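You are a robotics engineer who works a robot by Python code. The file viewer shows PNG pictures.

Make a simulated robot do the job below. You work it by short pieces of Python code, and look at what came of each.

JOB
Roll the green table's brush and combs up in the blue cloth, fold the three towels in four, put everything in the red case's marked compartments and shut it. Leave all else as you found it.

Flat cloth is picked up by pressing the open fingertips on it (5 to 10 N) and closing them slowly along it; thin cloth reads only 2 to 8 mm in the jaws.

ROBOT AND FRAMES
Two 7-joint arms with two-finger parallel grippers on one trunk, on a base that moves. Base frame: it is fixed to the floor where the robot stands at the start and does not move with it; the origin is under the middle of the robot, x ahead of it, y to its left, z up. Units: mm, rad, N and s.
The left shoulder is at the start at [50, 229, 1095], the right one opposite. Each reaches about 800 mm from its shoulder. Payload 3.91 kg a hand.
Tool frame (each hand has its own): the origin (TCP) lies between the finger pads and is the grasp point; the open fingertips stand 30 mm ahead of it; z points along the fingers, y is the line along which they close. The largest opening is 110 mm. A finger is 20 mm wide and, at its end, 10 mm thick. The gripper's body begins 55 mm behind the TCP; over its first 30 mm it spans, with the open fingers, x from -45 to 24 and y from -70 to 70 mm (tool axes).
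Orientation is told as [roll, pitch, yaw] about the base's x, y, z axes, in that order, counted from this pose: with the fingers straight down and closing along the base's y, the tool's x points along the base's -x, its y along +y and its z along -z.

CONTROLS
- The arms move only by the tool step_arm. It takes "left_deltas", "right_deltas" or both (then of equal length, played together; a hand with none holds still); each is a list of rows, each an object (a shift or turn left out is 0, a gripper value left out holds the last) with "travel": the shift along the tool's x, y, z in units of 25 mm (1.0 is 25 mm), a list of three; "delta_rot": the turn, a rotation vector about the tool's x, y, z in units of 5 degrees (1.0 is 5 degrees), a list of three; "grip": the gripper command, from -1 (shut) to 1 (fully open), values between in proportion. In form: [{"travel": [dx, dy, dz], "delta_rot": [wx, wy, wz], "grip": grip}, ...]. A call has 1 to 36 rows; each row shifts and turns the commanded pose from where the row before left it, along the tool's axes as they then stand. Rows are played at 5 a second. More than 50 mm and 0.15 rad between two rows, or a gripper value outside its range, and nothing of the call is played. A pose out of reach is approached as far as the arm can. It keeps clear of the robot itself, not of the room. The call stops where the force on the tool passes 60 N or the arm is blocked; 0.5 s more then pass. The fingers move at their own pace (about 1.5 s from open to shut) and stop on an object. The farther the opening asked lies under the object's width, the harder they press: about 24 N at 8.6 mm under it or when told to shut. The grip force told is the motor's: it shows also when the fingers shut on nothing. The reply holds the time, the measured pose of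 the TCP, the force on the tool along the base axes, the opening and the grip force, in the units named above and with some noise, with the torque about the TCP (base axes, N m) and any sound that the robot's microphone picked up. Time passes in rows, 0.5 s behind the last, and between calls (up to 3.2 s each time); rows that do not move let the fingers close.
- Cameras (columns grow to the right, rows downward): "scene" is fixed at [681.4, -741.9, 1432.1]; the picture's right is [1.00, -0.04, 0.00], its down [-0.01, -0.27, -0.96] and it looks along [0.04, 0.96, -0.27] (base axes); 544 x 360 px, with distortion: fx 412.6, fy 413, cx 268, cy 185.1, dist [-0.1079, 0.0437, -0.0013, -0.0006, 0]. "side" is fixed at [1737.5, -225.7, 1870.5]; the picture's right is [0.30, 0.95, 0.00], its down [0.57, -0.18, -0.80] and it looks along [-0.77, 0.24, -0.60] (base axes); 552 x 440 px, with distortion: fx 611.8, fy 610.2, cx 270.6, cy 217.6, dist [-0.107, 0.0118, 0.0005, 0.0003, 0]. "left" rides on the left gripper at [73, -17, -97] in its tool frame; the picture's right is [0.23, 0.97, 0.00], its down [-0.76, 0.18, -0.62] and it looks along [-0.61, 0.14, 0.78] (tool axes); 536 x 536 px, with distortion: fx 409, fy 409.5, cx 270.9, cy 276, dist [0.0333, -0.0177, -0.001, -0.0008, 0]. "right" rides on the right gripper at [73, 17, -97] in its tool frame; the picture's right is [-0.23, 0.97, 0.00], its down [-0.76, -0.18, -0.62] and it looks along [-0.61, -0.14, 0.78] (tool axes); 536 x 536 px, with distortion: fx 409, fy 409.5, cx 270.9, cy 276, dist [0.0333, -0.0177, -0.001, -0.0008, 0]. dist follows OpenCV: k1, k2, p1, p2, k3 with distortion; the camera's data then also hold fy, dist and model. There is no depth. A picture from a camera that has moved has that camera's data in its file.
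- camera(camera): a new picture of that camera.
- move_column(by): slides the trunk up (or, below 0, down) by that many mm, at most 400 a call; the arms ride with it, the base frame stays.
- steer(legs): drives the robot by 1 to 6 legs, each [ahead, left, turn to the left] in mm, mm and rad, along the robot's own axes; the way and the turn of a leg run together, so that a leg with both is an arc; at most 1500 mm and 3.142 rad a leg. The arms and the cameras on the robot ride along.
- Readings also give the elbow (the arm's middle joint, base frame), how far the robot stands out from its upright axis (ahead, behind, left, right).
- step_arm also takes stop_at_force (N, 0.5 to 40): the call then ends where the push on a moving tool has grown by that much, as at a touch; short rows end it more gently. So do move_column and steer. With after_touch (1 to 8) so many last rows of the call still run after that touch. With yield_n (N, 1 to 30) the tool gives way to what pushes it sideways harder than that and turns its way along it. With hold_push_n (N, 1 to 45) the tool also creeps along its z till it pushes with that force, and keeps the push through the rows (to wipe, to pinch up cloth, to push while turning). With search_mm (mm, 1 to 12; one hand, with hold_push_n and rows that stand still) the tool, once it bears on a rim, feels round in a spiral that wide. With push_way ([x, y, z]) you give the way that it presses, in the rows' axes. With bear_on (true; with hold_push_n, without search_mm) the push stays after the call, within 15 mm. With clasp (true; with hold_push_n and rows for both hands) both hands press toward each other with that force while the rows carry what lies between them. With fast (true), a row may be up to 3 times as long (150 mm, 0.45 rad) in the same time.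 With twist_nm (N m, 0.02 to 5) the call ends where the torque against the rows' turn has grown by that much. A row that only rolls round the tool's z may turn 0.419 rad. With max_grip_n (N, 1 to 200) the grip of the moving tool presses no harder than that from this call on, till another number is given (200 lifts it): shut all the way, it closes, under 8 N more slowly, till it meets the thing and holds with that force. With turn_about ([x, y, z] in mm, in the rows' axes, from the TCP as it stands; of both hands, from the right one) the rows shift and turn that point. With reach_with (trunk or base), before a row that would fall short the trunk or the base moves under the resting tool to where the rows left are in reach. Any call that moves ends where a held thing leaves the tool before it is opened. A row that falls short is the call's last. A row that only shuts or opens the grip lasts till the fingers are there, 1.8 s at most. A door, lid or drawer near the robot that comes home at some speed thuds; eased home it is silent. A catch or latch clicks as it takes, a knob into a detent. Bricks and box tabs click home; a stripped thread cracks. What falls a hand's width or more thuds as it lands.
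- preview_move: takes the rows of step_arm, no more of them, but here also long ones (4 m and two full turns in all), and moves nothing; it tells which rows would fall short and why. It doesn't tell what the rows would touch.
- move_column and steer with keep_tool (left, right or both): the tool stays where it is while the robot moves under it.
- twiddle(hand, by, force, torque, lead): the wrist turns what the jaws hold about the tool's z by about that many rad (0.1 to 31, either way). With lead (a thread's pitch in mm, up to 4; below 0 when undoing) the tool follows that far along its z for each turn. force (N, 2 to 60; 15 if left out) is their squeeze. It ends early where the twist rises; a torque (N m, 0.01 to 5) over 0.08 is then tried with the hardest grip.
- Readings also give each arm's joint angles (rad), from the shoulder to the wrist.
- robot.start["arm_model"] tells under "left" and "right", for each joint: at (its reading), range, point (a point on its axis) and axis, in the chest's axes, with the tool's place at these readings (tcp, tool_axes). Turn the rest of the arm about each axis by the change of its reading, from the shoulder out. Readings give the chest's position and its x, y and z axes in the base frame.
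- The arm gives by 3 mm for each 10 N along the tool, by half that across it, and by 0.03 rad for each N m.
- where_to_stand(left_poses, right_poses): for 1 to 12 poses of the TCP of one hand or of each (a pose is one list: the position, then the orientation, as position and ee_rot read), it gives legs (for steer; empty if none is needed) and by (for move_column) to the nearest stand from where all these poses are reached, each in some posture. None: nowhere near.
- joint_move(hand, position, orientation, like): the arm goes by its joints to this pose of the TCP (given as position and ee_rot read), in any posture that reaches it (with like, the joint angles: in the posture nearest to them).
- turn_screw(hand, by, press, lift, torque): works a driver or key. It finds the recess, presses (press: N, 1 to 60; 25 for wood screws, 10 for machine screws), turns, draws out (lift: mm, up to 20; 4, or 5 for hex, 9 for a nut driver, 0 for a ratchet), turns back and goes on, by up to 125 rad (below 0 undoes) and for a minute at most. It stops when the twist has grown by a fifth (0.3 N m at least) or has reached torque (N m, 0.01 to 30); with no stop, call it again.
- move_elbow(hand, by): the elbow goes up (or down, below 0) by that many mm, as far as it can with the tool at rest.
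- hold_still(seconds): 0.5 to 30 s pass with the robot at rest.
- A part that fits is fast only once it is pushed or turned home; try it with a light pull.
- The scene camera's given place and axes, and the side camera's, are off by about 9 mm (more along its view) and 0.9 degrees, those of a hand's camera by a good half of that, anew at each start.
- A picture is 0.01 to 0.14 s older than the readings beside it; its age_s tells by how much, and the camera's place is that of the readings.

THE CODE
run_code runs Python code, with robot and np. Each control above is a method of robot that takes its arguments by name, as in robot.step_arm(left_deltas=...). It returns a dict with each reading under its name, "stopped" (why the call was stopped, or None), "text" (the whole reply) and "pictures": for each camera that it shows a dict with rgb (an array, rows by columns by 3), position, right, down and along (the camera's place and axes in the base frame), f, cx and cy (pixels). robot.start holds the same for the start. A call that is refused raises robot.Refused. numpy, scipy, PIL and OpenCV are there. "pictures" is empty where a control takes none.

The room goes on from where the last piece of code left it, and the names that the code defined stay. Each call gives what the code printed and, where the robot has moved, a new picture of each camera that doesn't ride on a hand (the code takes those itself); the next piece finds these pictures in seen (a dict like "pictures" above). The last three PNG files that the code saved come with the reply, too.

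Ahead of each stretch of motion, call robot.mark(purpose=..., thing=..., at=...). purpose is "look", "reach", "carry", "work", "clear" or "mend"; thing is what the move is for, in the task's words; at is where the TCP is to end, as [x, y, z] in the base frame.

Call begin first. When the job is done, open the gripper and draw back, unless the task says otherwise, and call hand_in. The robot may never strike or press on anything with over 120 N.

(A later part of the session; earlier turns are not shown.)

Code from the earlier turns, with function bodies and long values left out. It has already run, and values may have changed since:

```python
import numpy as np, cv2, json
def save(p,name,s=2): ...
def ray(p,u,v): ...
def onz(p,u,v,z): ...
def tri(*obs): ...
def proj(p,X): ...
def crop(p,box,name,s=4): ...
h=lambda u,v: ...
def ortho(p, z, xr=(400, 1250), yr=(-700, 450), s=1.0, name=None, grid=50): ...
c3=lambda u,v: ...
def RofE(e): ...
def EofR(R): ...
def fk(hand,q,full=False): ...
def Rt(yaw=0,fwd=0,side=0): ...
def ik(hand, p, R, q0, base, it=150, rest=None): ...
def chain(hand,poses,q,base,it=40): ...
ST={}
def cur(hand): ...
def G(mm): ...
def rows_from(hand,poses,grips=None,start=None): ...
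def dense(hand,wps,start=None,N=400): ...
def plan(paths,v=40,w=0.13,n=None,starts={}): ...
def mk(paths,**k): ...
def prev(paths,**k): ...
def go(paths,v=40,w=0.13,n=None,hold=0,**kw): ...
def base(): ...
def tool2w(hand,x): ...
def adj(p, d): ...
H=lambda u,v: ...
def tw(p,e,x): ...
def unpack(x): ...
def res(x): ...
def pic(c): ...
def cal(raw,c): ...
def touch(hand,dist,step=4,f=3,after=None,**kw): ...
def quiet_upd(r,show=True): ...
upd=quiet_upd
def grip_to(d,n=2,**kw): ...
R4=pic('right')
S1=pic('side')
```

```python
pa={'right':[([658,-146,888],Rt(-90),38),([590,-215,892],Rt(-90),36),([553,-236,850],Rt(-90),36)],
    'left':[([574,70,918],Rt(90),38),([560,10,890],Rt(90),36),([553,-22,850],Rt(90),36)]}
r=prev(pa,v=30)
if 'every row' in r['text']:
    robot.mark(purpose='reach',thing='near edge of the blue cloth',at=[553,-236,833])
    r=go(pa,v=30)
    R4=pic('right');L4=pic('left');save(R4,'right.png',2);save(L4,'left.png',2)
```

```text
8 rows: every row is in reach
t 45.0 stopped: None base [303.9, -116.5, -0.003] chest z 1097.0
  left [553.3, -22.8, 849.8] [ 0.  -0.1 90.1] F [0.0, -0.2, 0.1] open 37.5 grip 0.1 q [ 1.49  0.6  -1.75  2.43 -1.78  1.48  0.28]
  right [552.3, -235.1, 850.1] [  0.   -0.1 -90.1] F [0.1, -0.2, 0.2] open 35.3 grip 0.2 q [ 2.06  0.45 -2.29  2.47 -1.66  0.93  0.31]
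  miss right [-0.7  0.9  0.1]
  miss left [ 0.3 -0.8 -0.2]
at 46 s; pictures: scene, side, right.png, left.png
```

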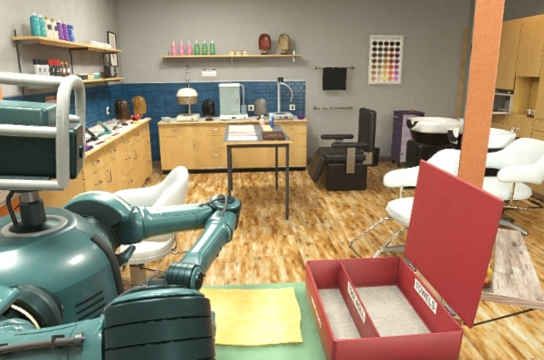

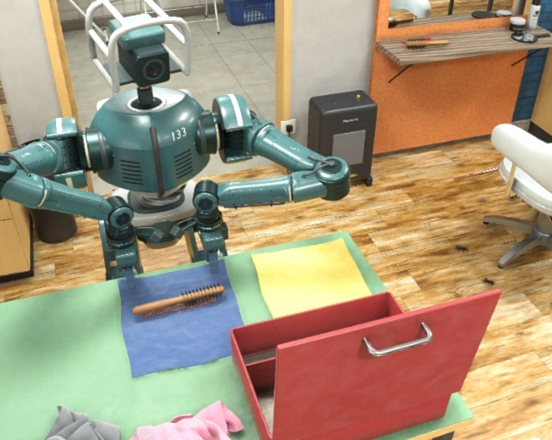

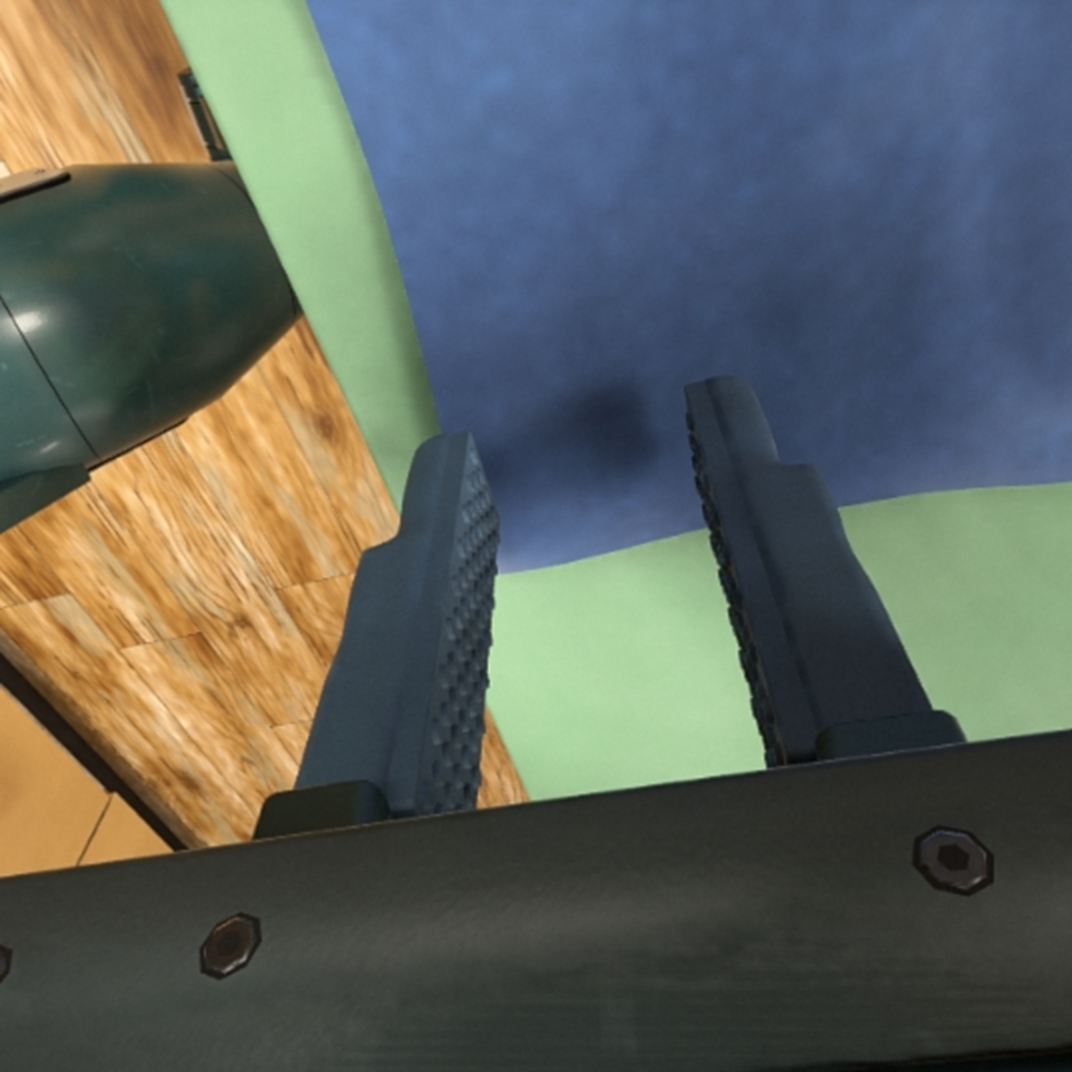

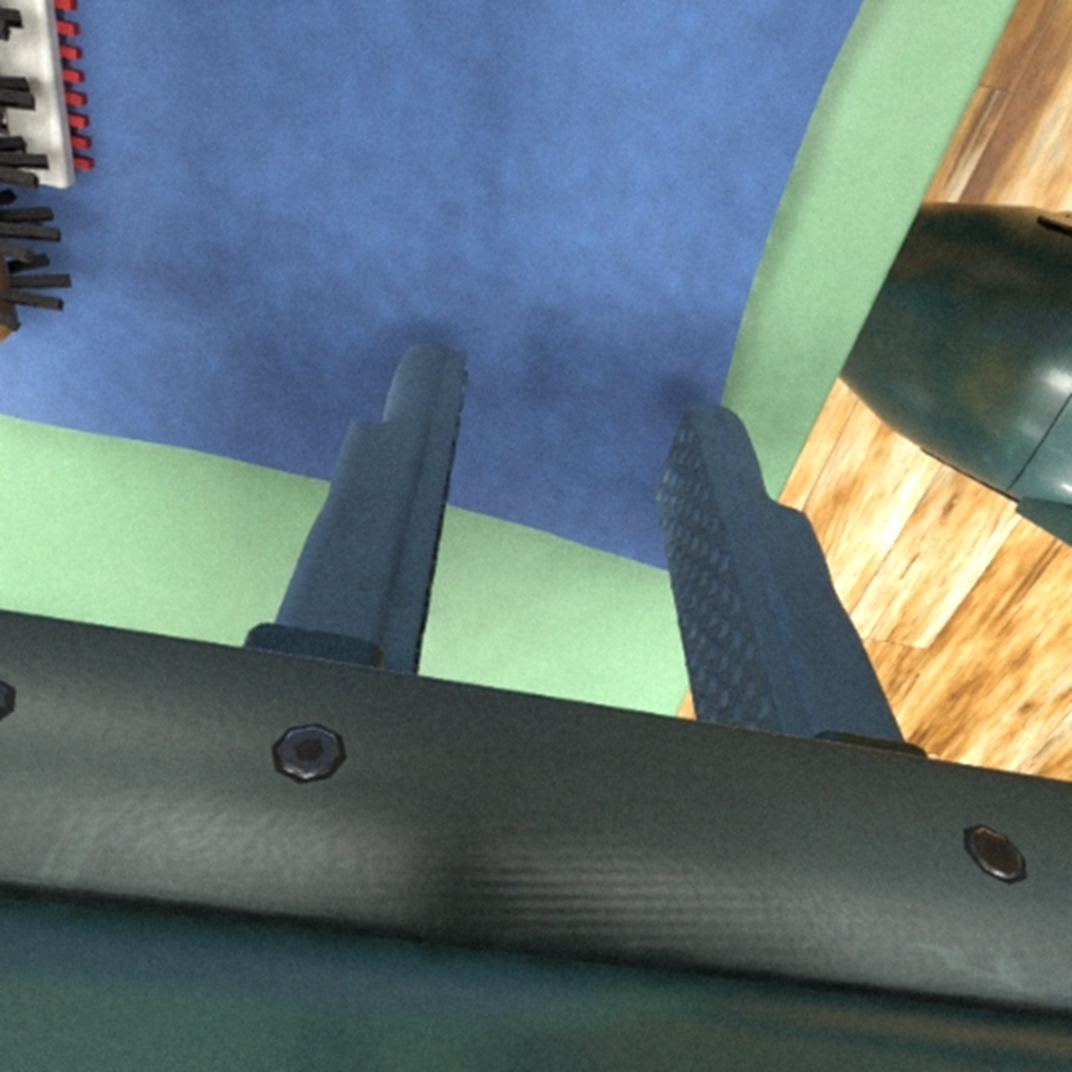

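```python
print([onz(R4,*h(*uv),801).round(1) for uv in [(365,150),(410,310),(438,420),(520,572),(700,528)]])
print([onz(L4,*h(*uv),801).round(1) for uv in [(760,270),(722,400),(660,568),(450,505)]])
def pinch(inner,f=7,n=5,keep=1.0,maxg=200):
    """inner: {hand: world direction toward the finger that is to stay still (or None)}"""
    a={}
    for hh,dv in inner.items():
        p,R=cur(hh);w0=ST[hh+'_opening'];rows=[{},{}];ws=list(np.linspace(w0,13,n)[1:])+[0];wp=w0
        for w in ws:
            sh=np.zeros(3) if dv is None else np.array(dv,float)*keep*(wp-max(w,4))/2
            rows.append({'travel':(R.T@sh/25).tolist(),'grip':G(w)});wp=w
        a[hh+'_deltas']=rows+[{},{}]
    return upd(robot.step_arm(**a,hold_push_n=f,max_grip_n=maxg))
r=go({'right':[([551,-236,833],Rt(-90))],'left':[([551,-22,833],Rt(90))]},v=10)
robot.mark(purpose='work',thing='pinch the near edge of the blue cloth',at=[566,-236,830])
r=pinch({'left':[1,0,0],'right':[1,0,0]})
R4=pic('right');L4=pic('left');save(R4,'right.png',2);save(L4,'left.png',2)
```

```text
[array([ 527.7, -184.4,  801. ]), array([ 525.9, -210.3,  801. ]), array([ 523.9, -232.4,  801. ]), array([ 529.7, -273.2,  801. ]), array([ 570.2, -270.4,  801. ])]
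[array([524. , -49.5, 801. ]), array([521.3, -24.1, 801. ]), array([519.6,  19.3, 801. ]), array([569.2,  13.2, 801. ])]
t 50.3 stopped: None base [303.9, -116.5, -0.003] chest z 1097.1
  left [551.0, -21.3, 832.8] [ 0.  -0.1 90. ] F [0.0, 0.0, 0.1] open 37.5 grip 0.1 q [ 1.45  0.6  -1.79  2.43 -1.85  1.46  0.29]
  right [551.5, -236.2, 833.0] [  0.   -0.1 -90.2] F [0.1, -0.1, 0.4] open 35.3 grip 0.1 q [ 1.96  0.47 -2.28  2.46 -1.75  0.98  0.34]
  miss right [ 0.5 -0.2  0. ]
  miss left [ 0.   0.7 -0.2]
t 52.6 stopped: None base [303.9, -116.5, -0.003] chest z 1097.3
  left [566.5, -22.0, 830.9] [ 0.   0.5 89.7] F [-2.2, -1.5, 8.3] open 6.2 grip 18.8 q [ 1.45  0.62 -1.78  2.38 -1.84  1.44  0.22]
  right [565.8, -235.4, 832.3] [  0.1   0.1 -90. ] F [-0.9, 1.8, 4.6] open 2.2 grip 24.0 q [ 1.96  0.48 -2.28  2.41 -1.72  0.97  0.27]
  extra {'left_mean force': [-1.8, -1.74, 6.97], 'right_mean force': [-1.67, 1.55, 7.14]}
at 54 s; pictures: scene, side, right.png, left.png
```

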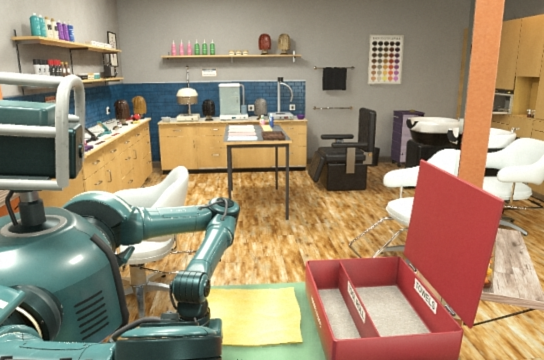

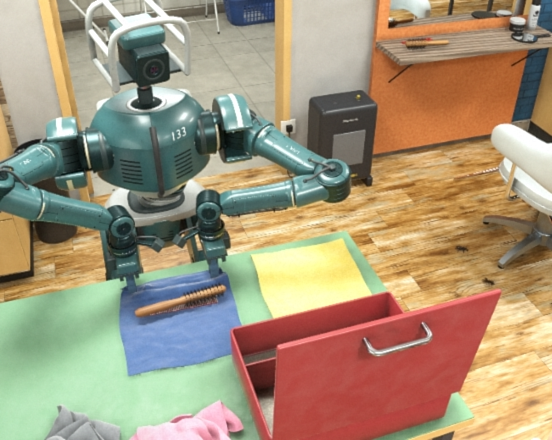

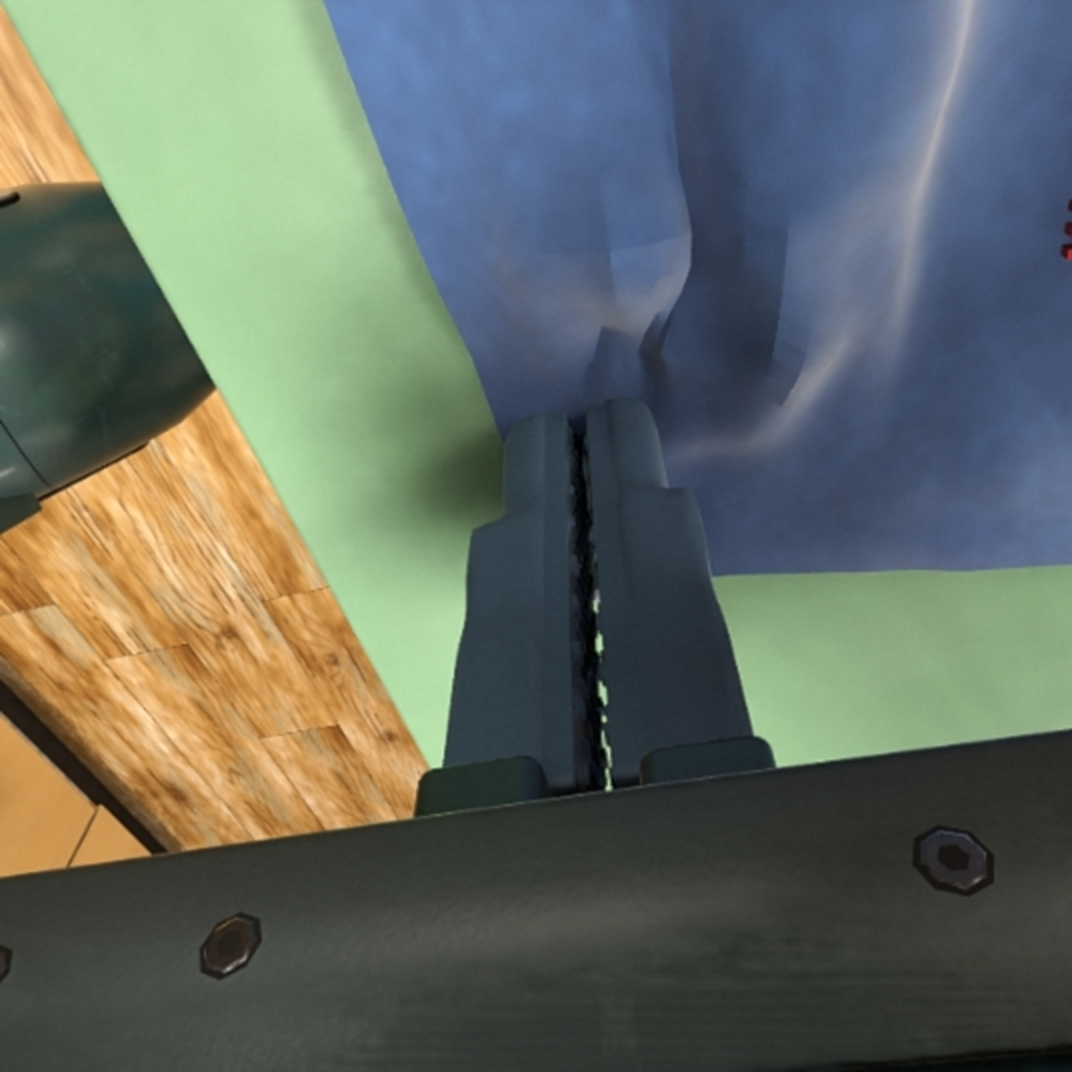

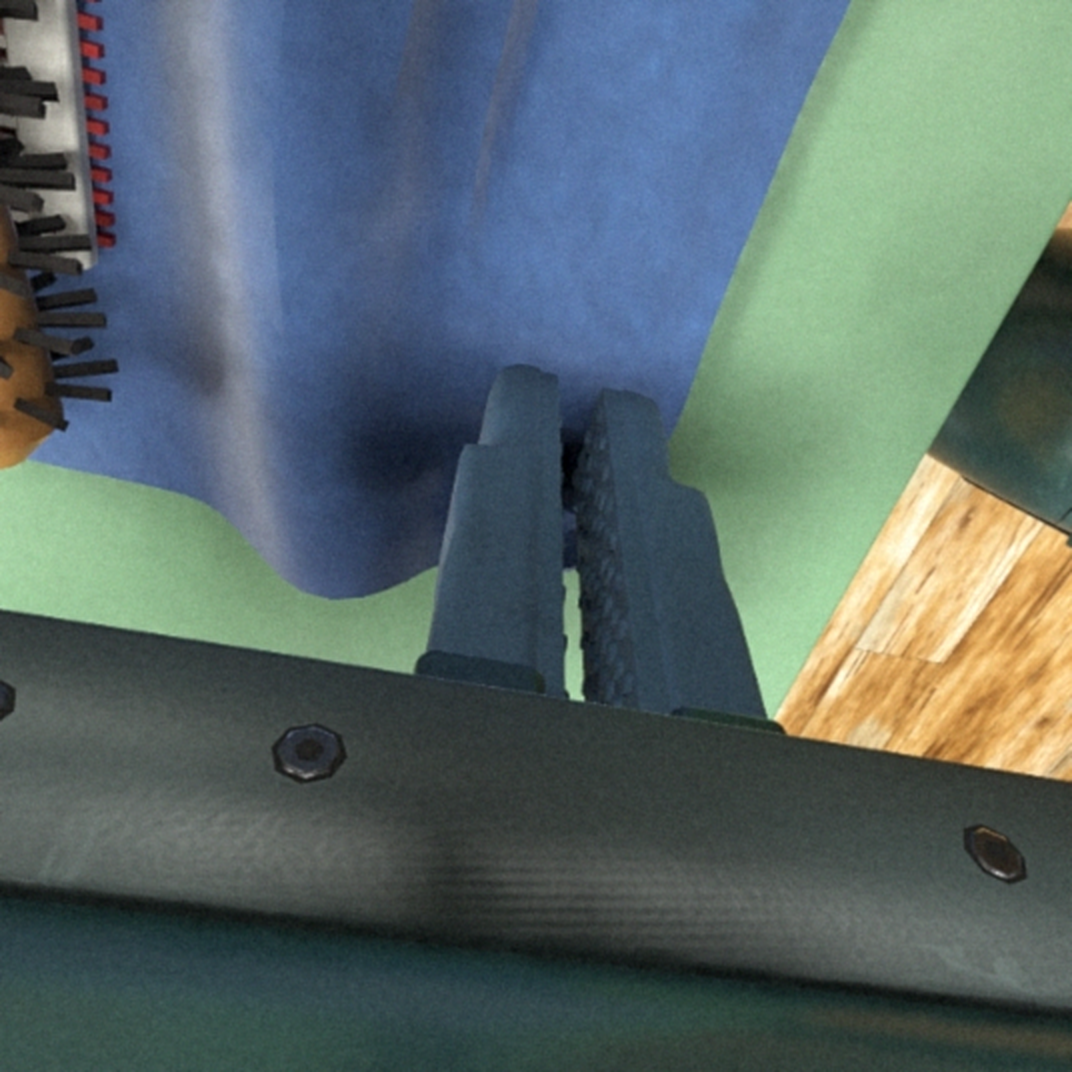

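```python
robot.mark(purpose='work',thing='fold the near edge of the blue cloth over the tools',at=[562,-236,862])
r=go({'right':[([562,-236,862],Rt(-90))],'left':[([562,-22,862],Rt(90))]},v=10)
R4=pic('right');L4=pic('left');save(R4,'right.png',2);save(L4,'left.png',2)
S1=pic('side');crop(S1,(100,230,260,380),'a.png',6)
```

```text
t 54.8 stopped: stopped in row 3 (left hand): the held thing left the tool; the commanded pose is now the measured one base [303.9, -116.5, -0.003] chest z 1097.0
  left [565.6, -21.7, 844.2] [-0.1 -0.1 89.7] F [-0.2, -0.4, 0.0] open 0.0 grip 0.1 q [ 1.48  0.61 -1.75  2.4  -1.8   1.47  0.23]
  right [564.7, -236.6, 846.1] [  0.1  -0.1 -90.1] F [0.2, -0.1, -0.1] open 2.2 grip 23.6 q [ 2.    0.5  -2.25  2.43 -1.66  0.99  0.26]
  miss right [  2.7  -0.6 -15.9]
  miss left [  3.6   0.3 -17.8]
at 57 s; pictures: scene, side, right.png, left.png, a.png
```

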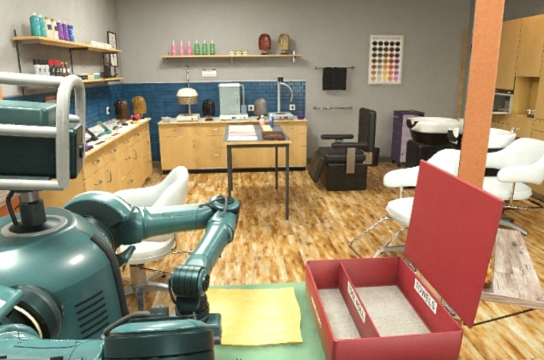

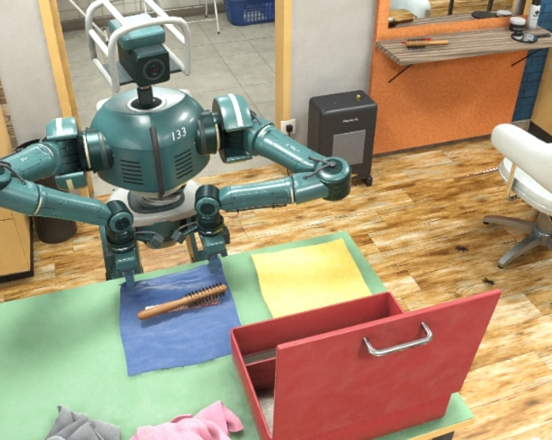

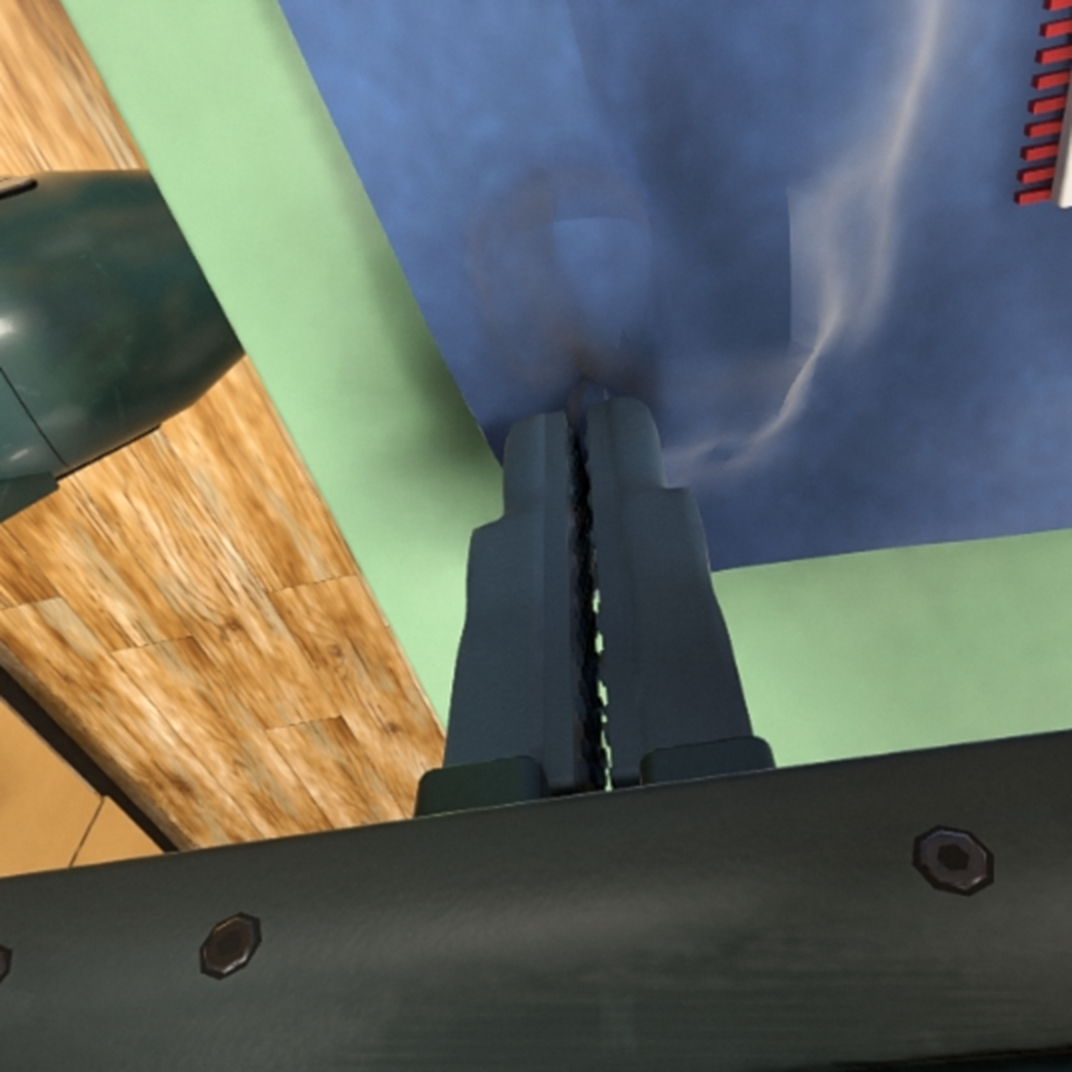

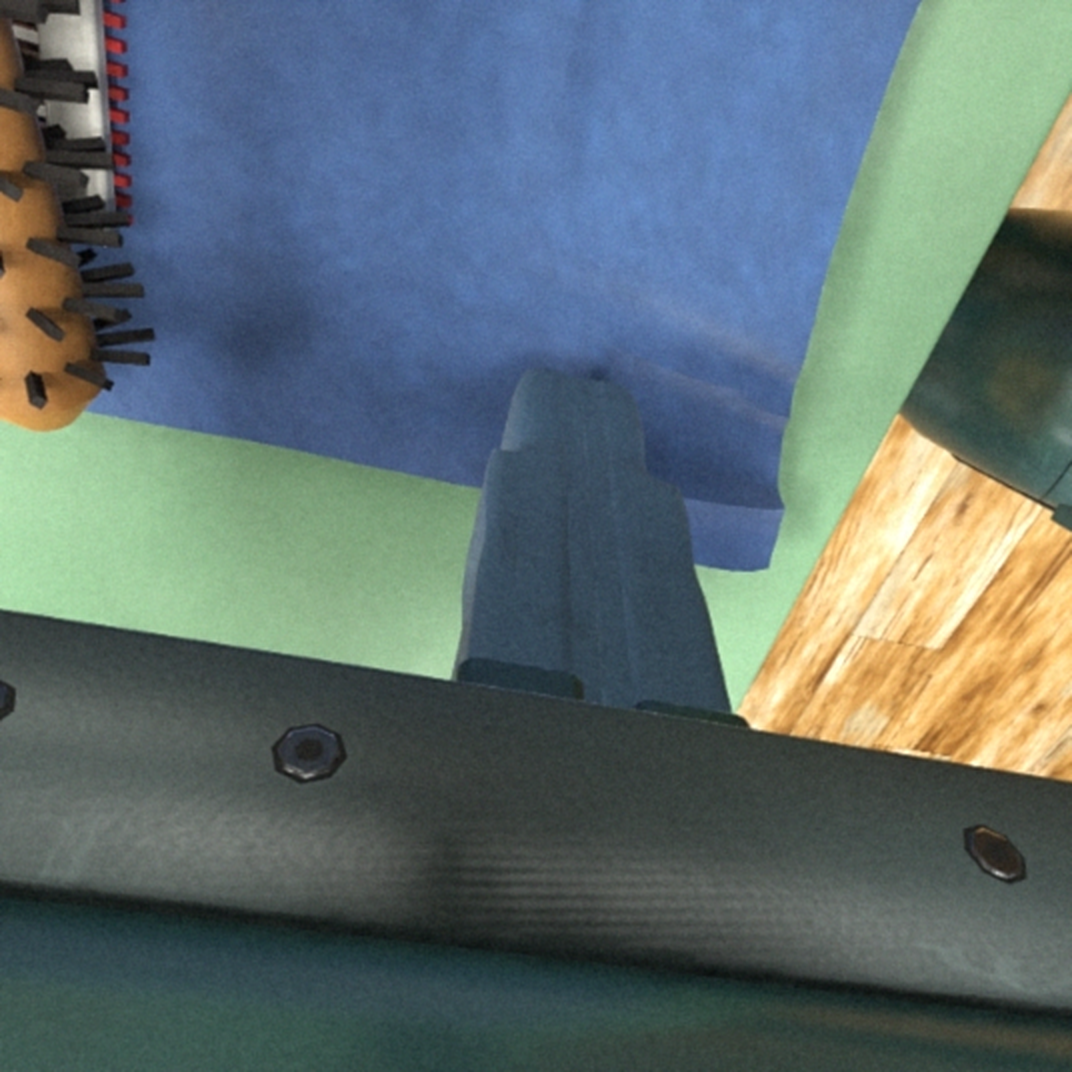

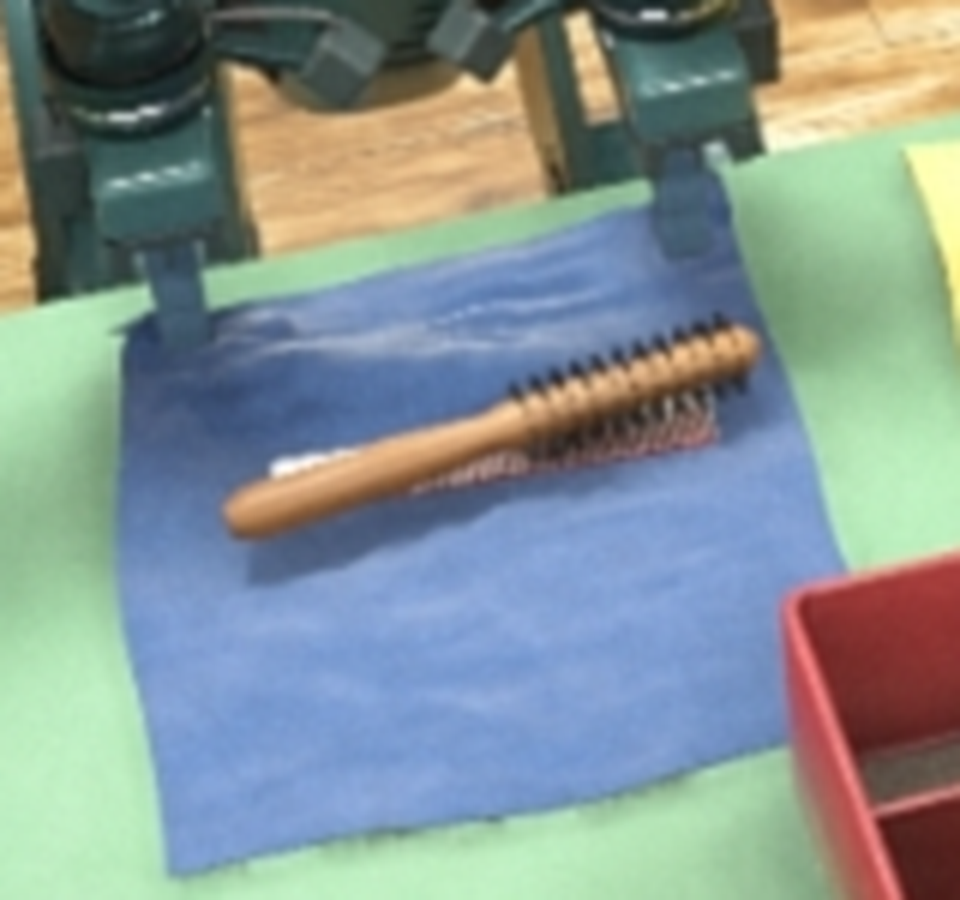

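```python
print('left cam',[onz(L4,*h(*uv),801).round(1) for uv in [(920,0),(835,250),(790,420),(770,568),(480,490),(90,412)]])
print('red comb',onz(L4,*h(130,222),805).round(1),onz(R4,*h(1017,203),805).round(1),'brush tip',onz(L4,*h(35,385),827).round(1))
ortho(S1,801,xr=(480,900),yr=(-350,100),s=2.2,name='o1.png')
ortho(S1,827,xr=(480,900),yr=(-350,100),s=2.2,name='o2.png')
```

```text
left cam [array([530.8, -90.2, 801. ]), array([527.1, -55.8, 801. ]), array([521.3, -24.4, 801. ]), array([510.5,  10.8, 801. ]), array([576.4,   5.1, 801. ]), array([651.9,   4.8, 801. ])]
red comb [639.9 -35.2 805. ] [ 636.5 -215.   805. ] brush tip [646.8 -15.7 827. ]
at 57 s; pictures: o1.png, o2.png
```

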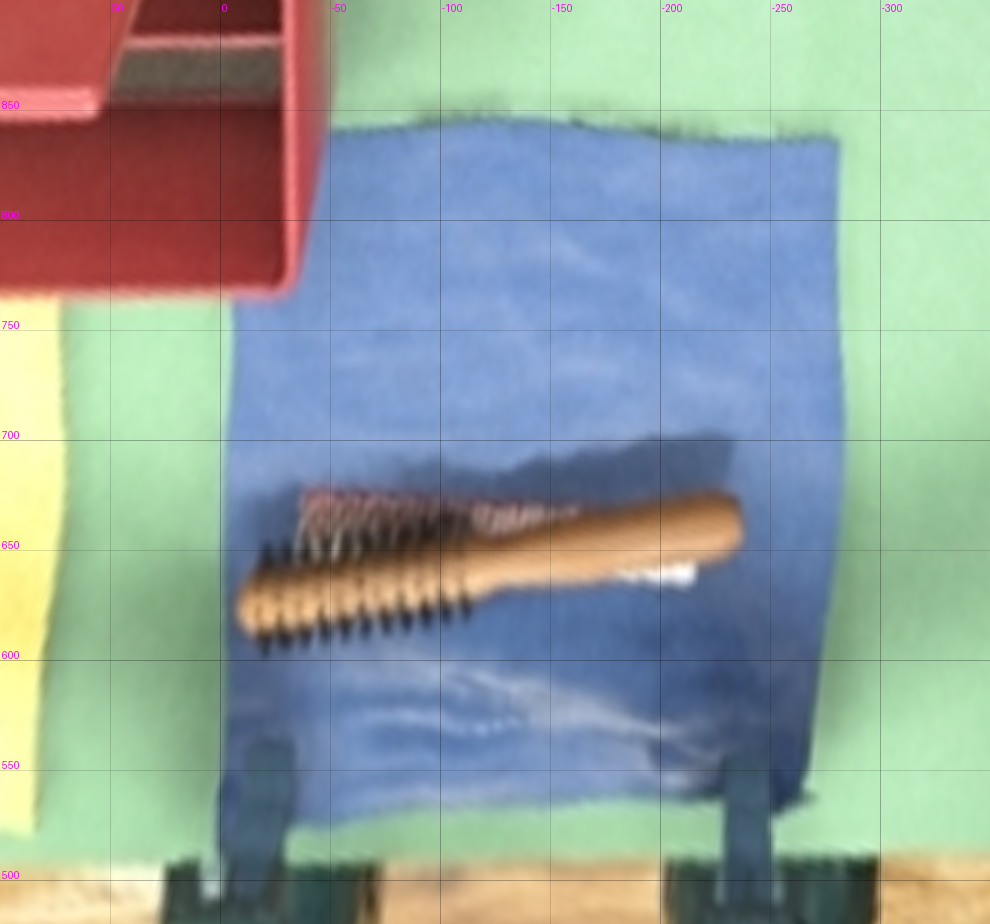

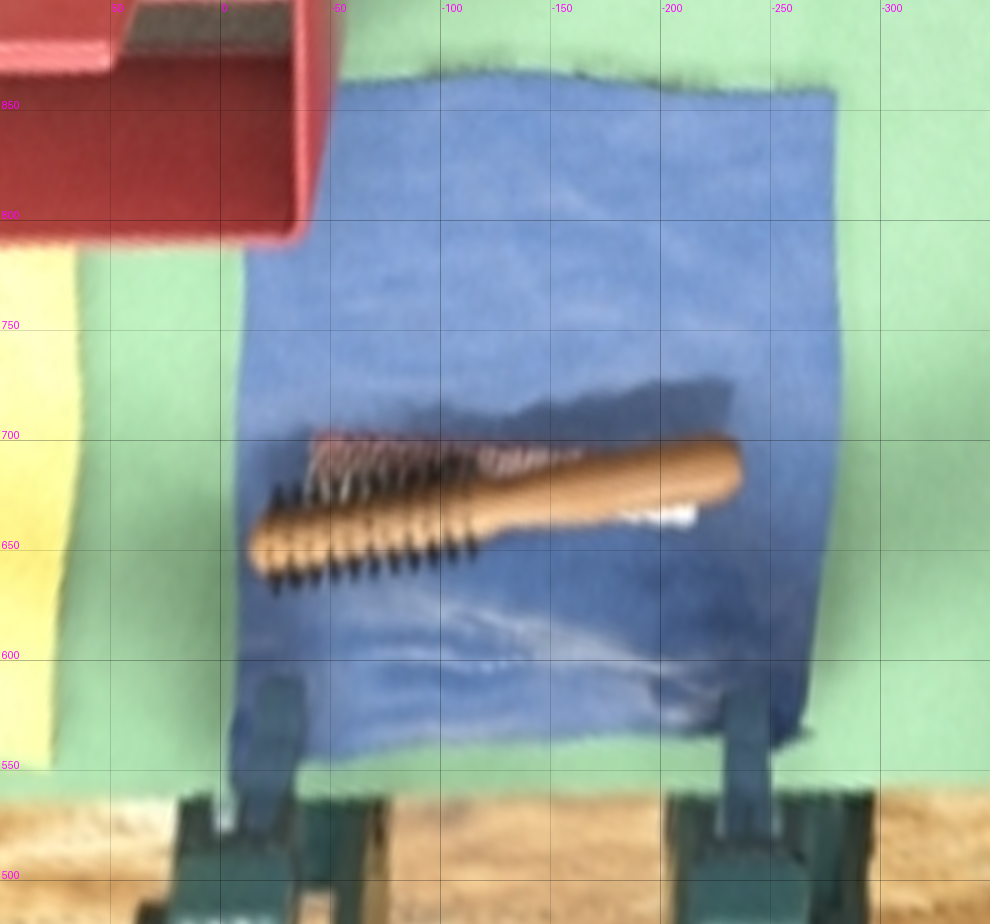

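```python
robot.mark(purpose='mend',thing='pinch the left corner of the blue cloth again',at=[570,-22,831])
r=go({'left':[([560,-22,843],Rt(90),56),([558,-22,833],Rt(90),56)]},n=4)
r=pinch({'left':[1,0,0]},n=9,keep=0.6)
L4=pic('left');save(L4,'left.png',2)
```

```text
t 58.7 stopped: None base [303.9, -116.5, -0.003] chest z 1097.1
  left [558.0, -21.8, 832.8] [-0.1 -0.2 89.8] F [-0.1, -0.1, -0.1] open 56.3 grip 0.1 q [ 1.45  0.6  -1.78  2.41 -1.85  1.46  0.26]
  right [564.7, -236.6, 846.2] [  0.1   0.  -90.1] F [0.2, -0.1, -0.2] open 2.2 grip 24.5 q [ 2.    0.5  -2.25  2.43 -1.66  0.99  0.26]
  miss left [ 0.   0.2 -0.2]
t 61.6 stopped: None base [303.8, -116.5, -0.003] chest z 1097.1
  left [572.6, -22.2, 830.7] [ 0.   0.  89.8] F [-1.5, -0.1, 5.5] open 11.2 grip 24.4 q [ 1.45  0.61 -1.77  2.36 -1.83  1.45  0.2 ]
  right [564.5, -236.6, 846.2] [  0.1   0.  -90.1] F [0.0, 0.0, -0.1] open 2.2 grip 24.0 q [ 2.    0.5  -2.25  2.43 -1.67  0.99  0.26]
  extra {'left_mean force': [-1.89, -0.09, 7.23], 'right_mean force': [0.01, 0.08, -0.11]}
at 62 s; pictures: scene, side, left.png
```

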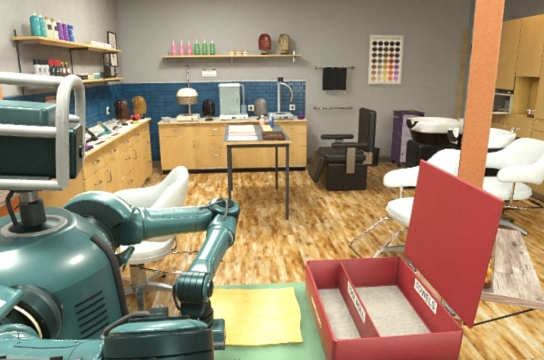

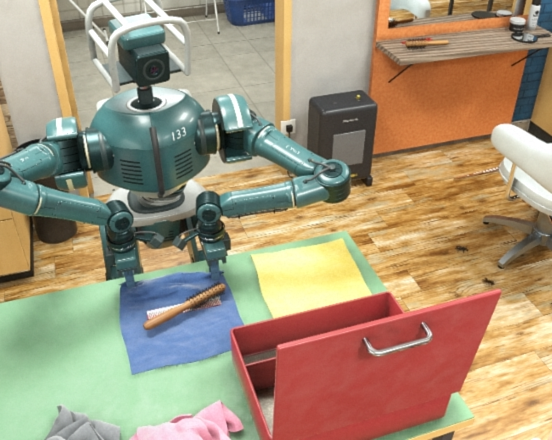

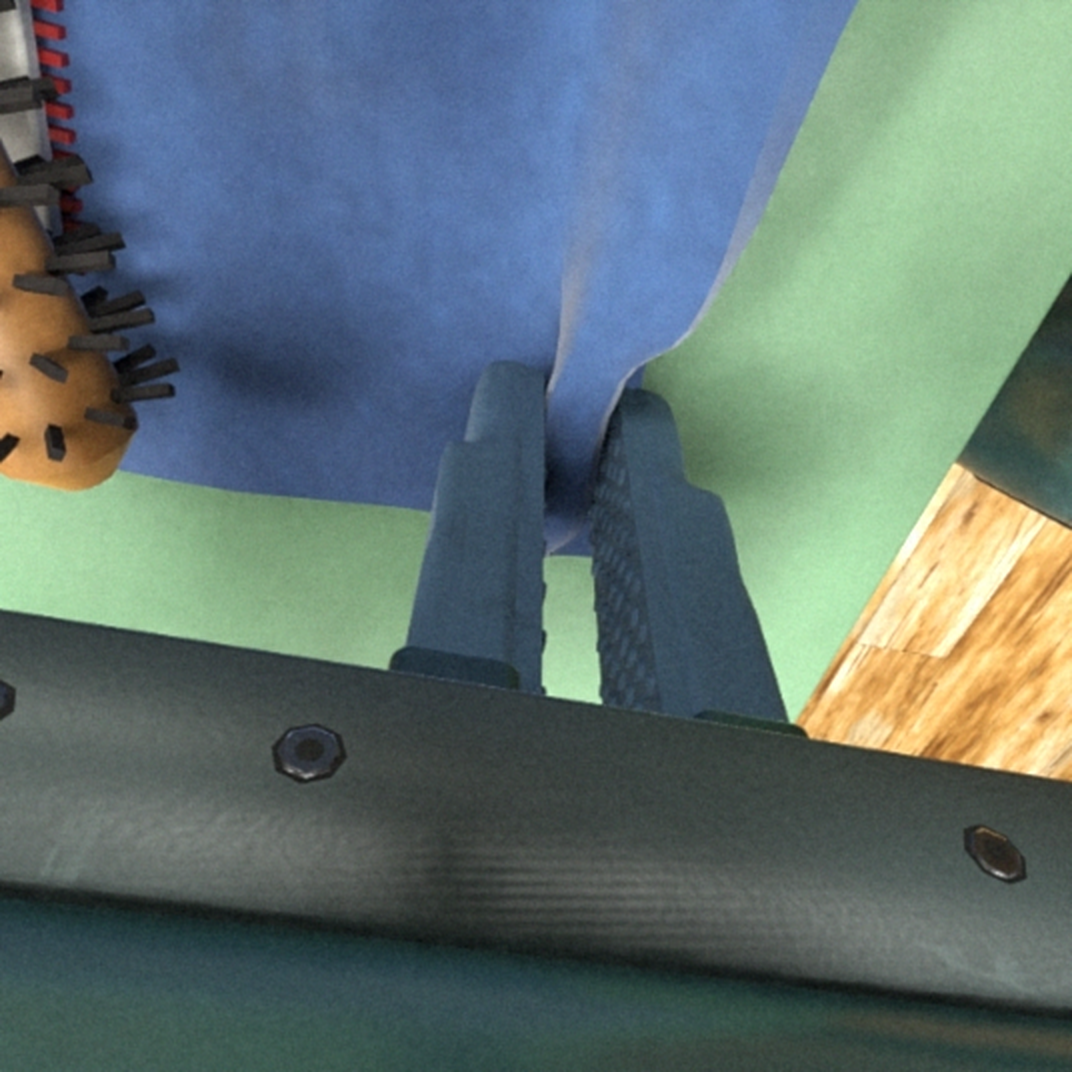

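```python
S1=pic('side');crop(S1,(100,230,260,380),'a.png',6)
ortho(S1,803,xr=(480,900),yr=(-350,100),s=2.2,name='o1.png')
ortho(S1,822,xr=(480,900),yr=(-350,100),s=2.2,name='o2.png')
print(onz(L4,*h(60,440),826).round(1),onz(L4,*h(120,470),801).round(1),onz(L4,*h(430,510),801).round(1))
```

```text
[644.6 -16.6 826. ] [648.2   5.7 801. ] [592.5   1.5 801. ]
at 66 s; pictures: a.png, o1.png, o2.png
```

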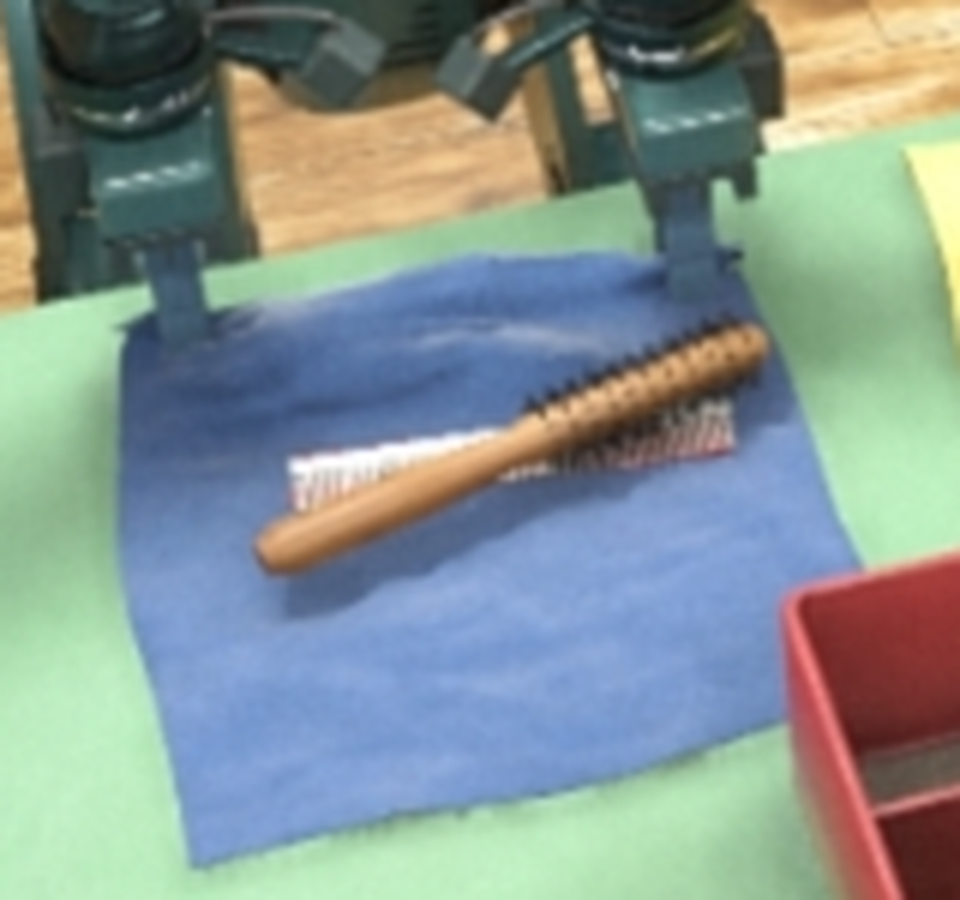

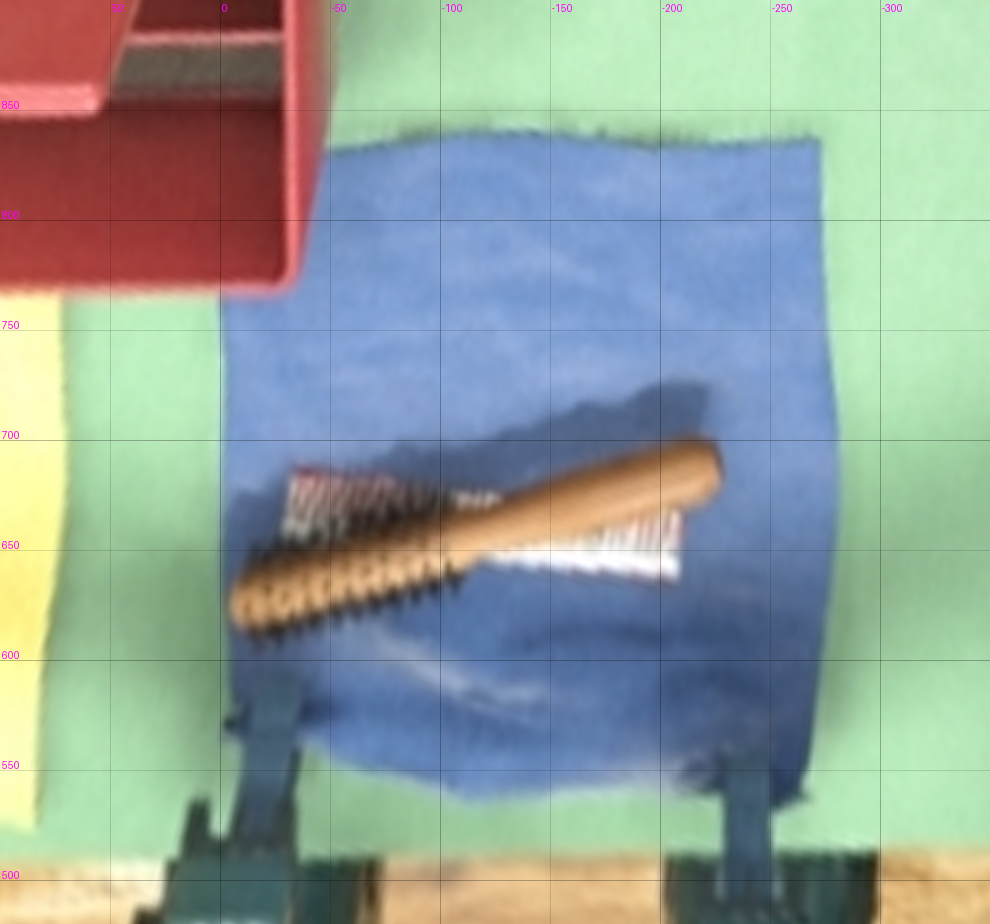

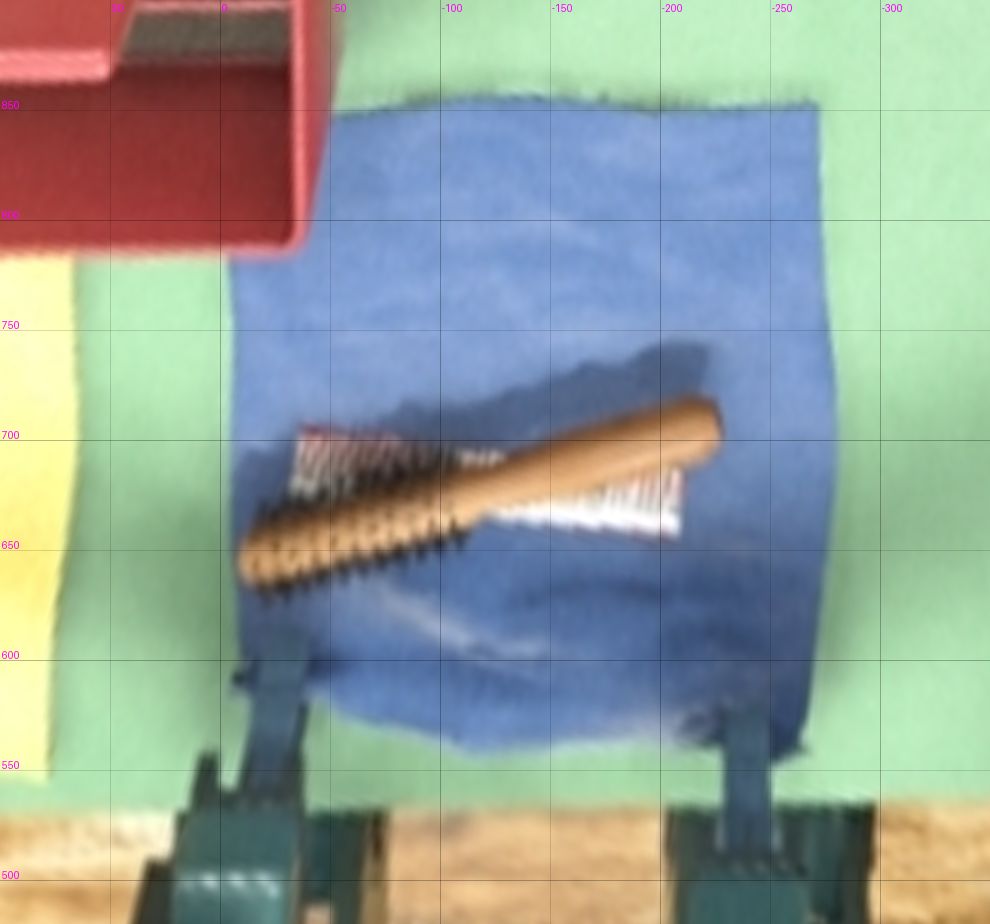

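```python
def tip(p,R,d=30): return (np.array(p,float)-R[:,2]*d,R)
def W(p,R,o=None): 
    a=tip(p,R);return (a[0],a[1],o)
pa={'left':[W([580,-21,835],Rt(90,-3)),W([610,-19,860],Rt(90,-8)),W([655,-16,866],Rt(90,-14))],
    'right':[W([576,-235,846],Rt(-90,-3)),W([610,-233,870],Rt(-90,-8)),W([660,-230,874],Rt(-90,-14))]}
r=prev(pa,v=15)
robot.mark(purpose='work',thing='fold the near edge of the blue cloth over the tools',at=[750,-228,855])
r=go(pa,v=15)
L4=pic('left');R4=pic('right');save(L4,'left.png',2);save(R4,'right.png',2)
S1=pic('side');crop(S1,(100,230,260,380),'a.png',6)
```

```text
10 rows: every row is in reach
t 71.8 stopped: None base [303.9, -116.5, -0.003] chest z 1096.8
  left [662.9, -15.4, 892.9] [14.1  0.1 90.3] F [-0.3, -1.0, -0.3] open 10.9 grip 23.7 q [ 1.54  0.61 -1.6   1.93 -1.37  1.6  -0.24]
  right [667.4, -229.7, 902.8] [-14.    0.2 -90.1] F [0.2, -0.1, 0.2] open 2.2 grip 23.8 q [ 1.98  0.53 -2.09  1.92 -1.08  1.26 -0.4 ]
  miss left [ 0.6  0.6 -2.2]
  miss right [ 0.1  0.3 -0.3]
at 72 s; pictures: scene, side, left.png, right.png, a.png
```

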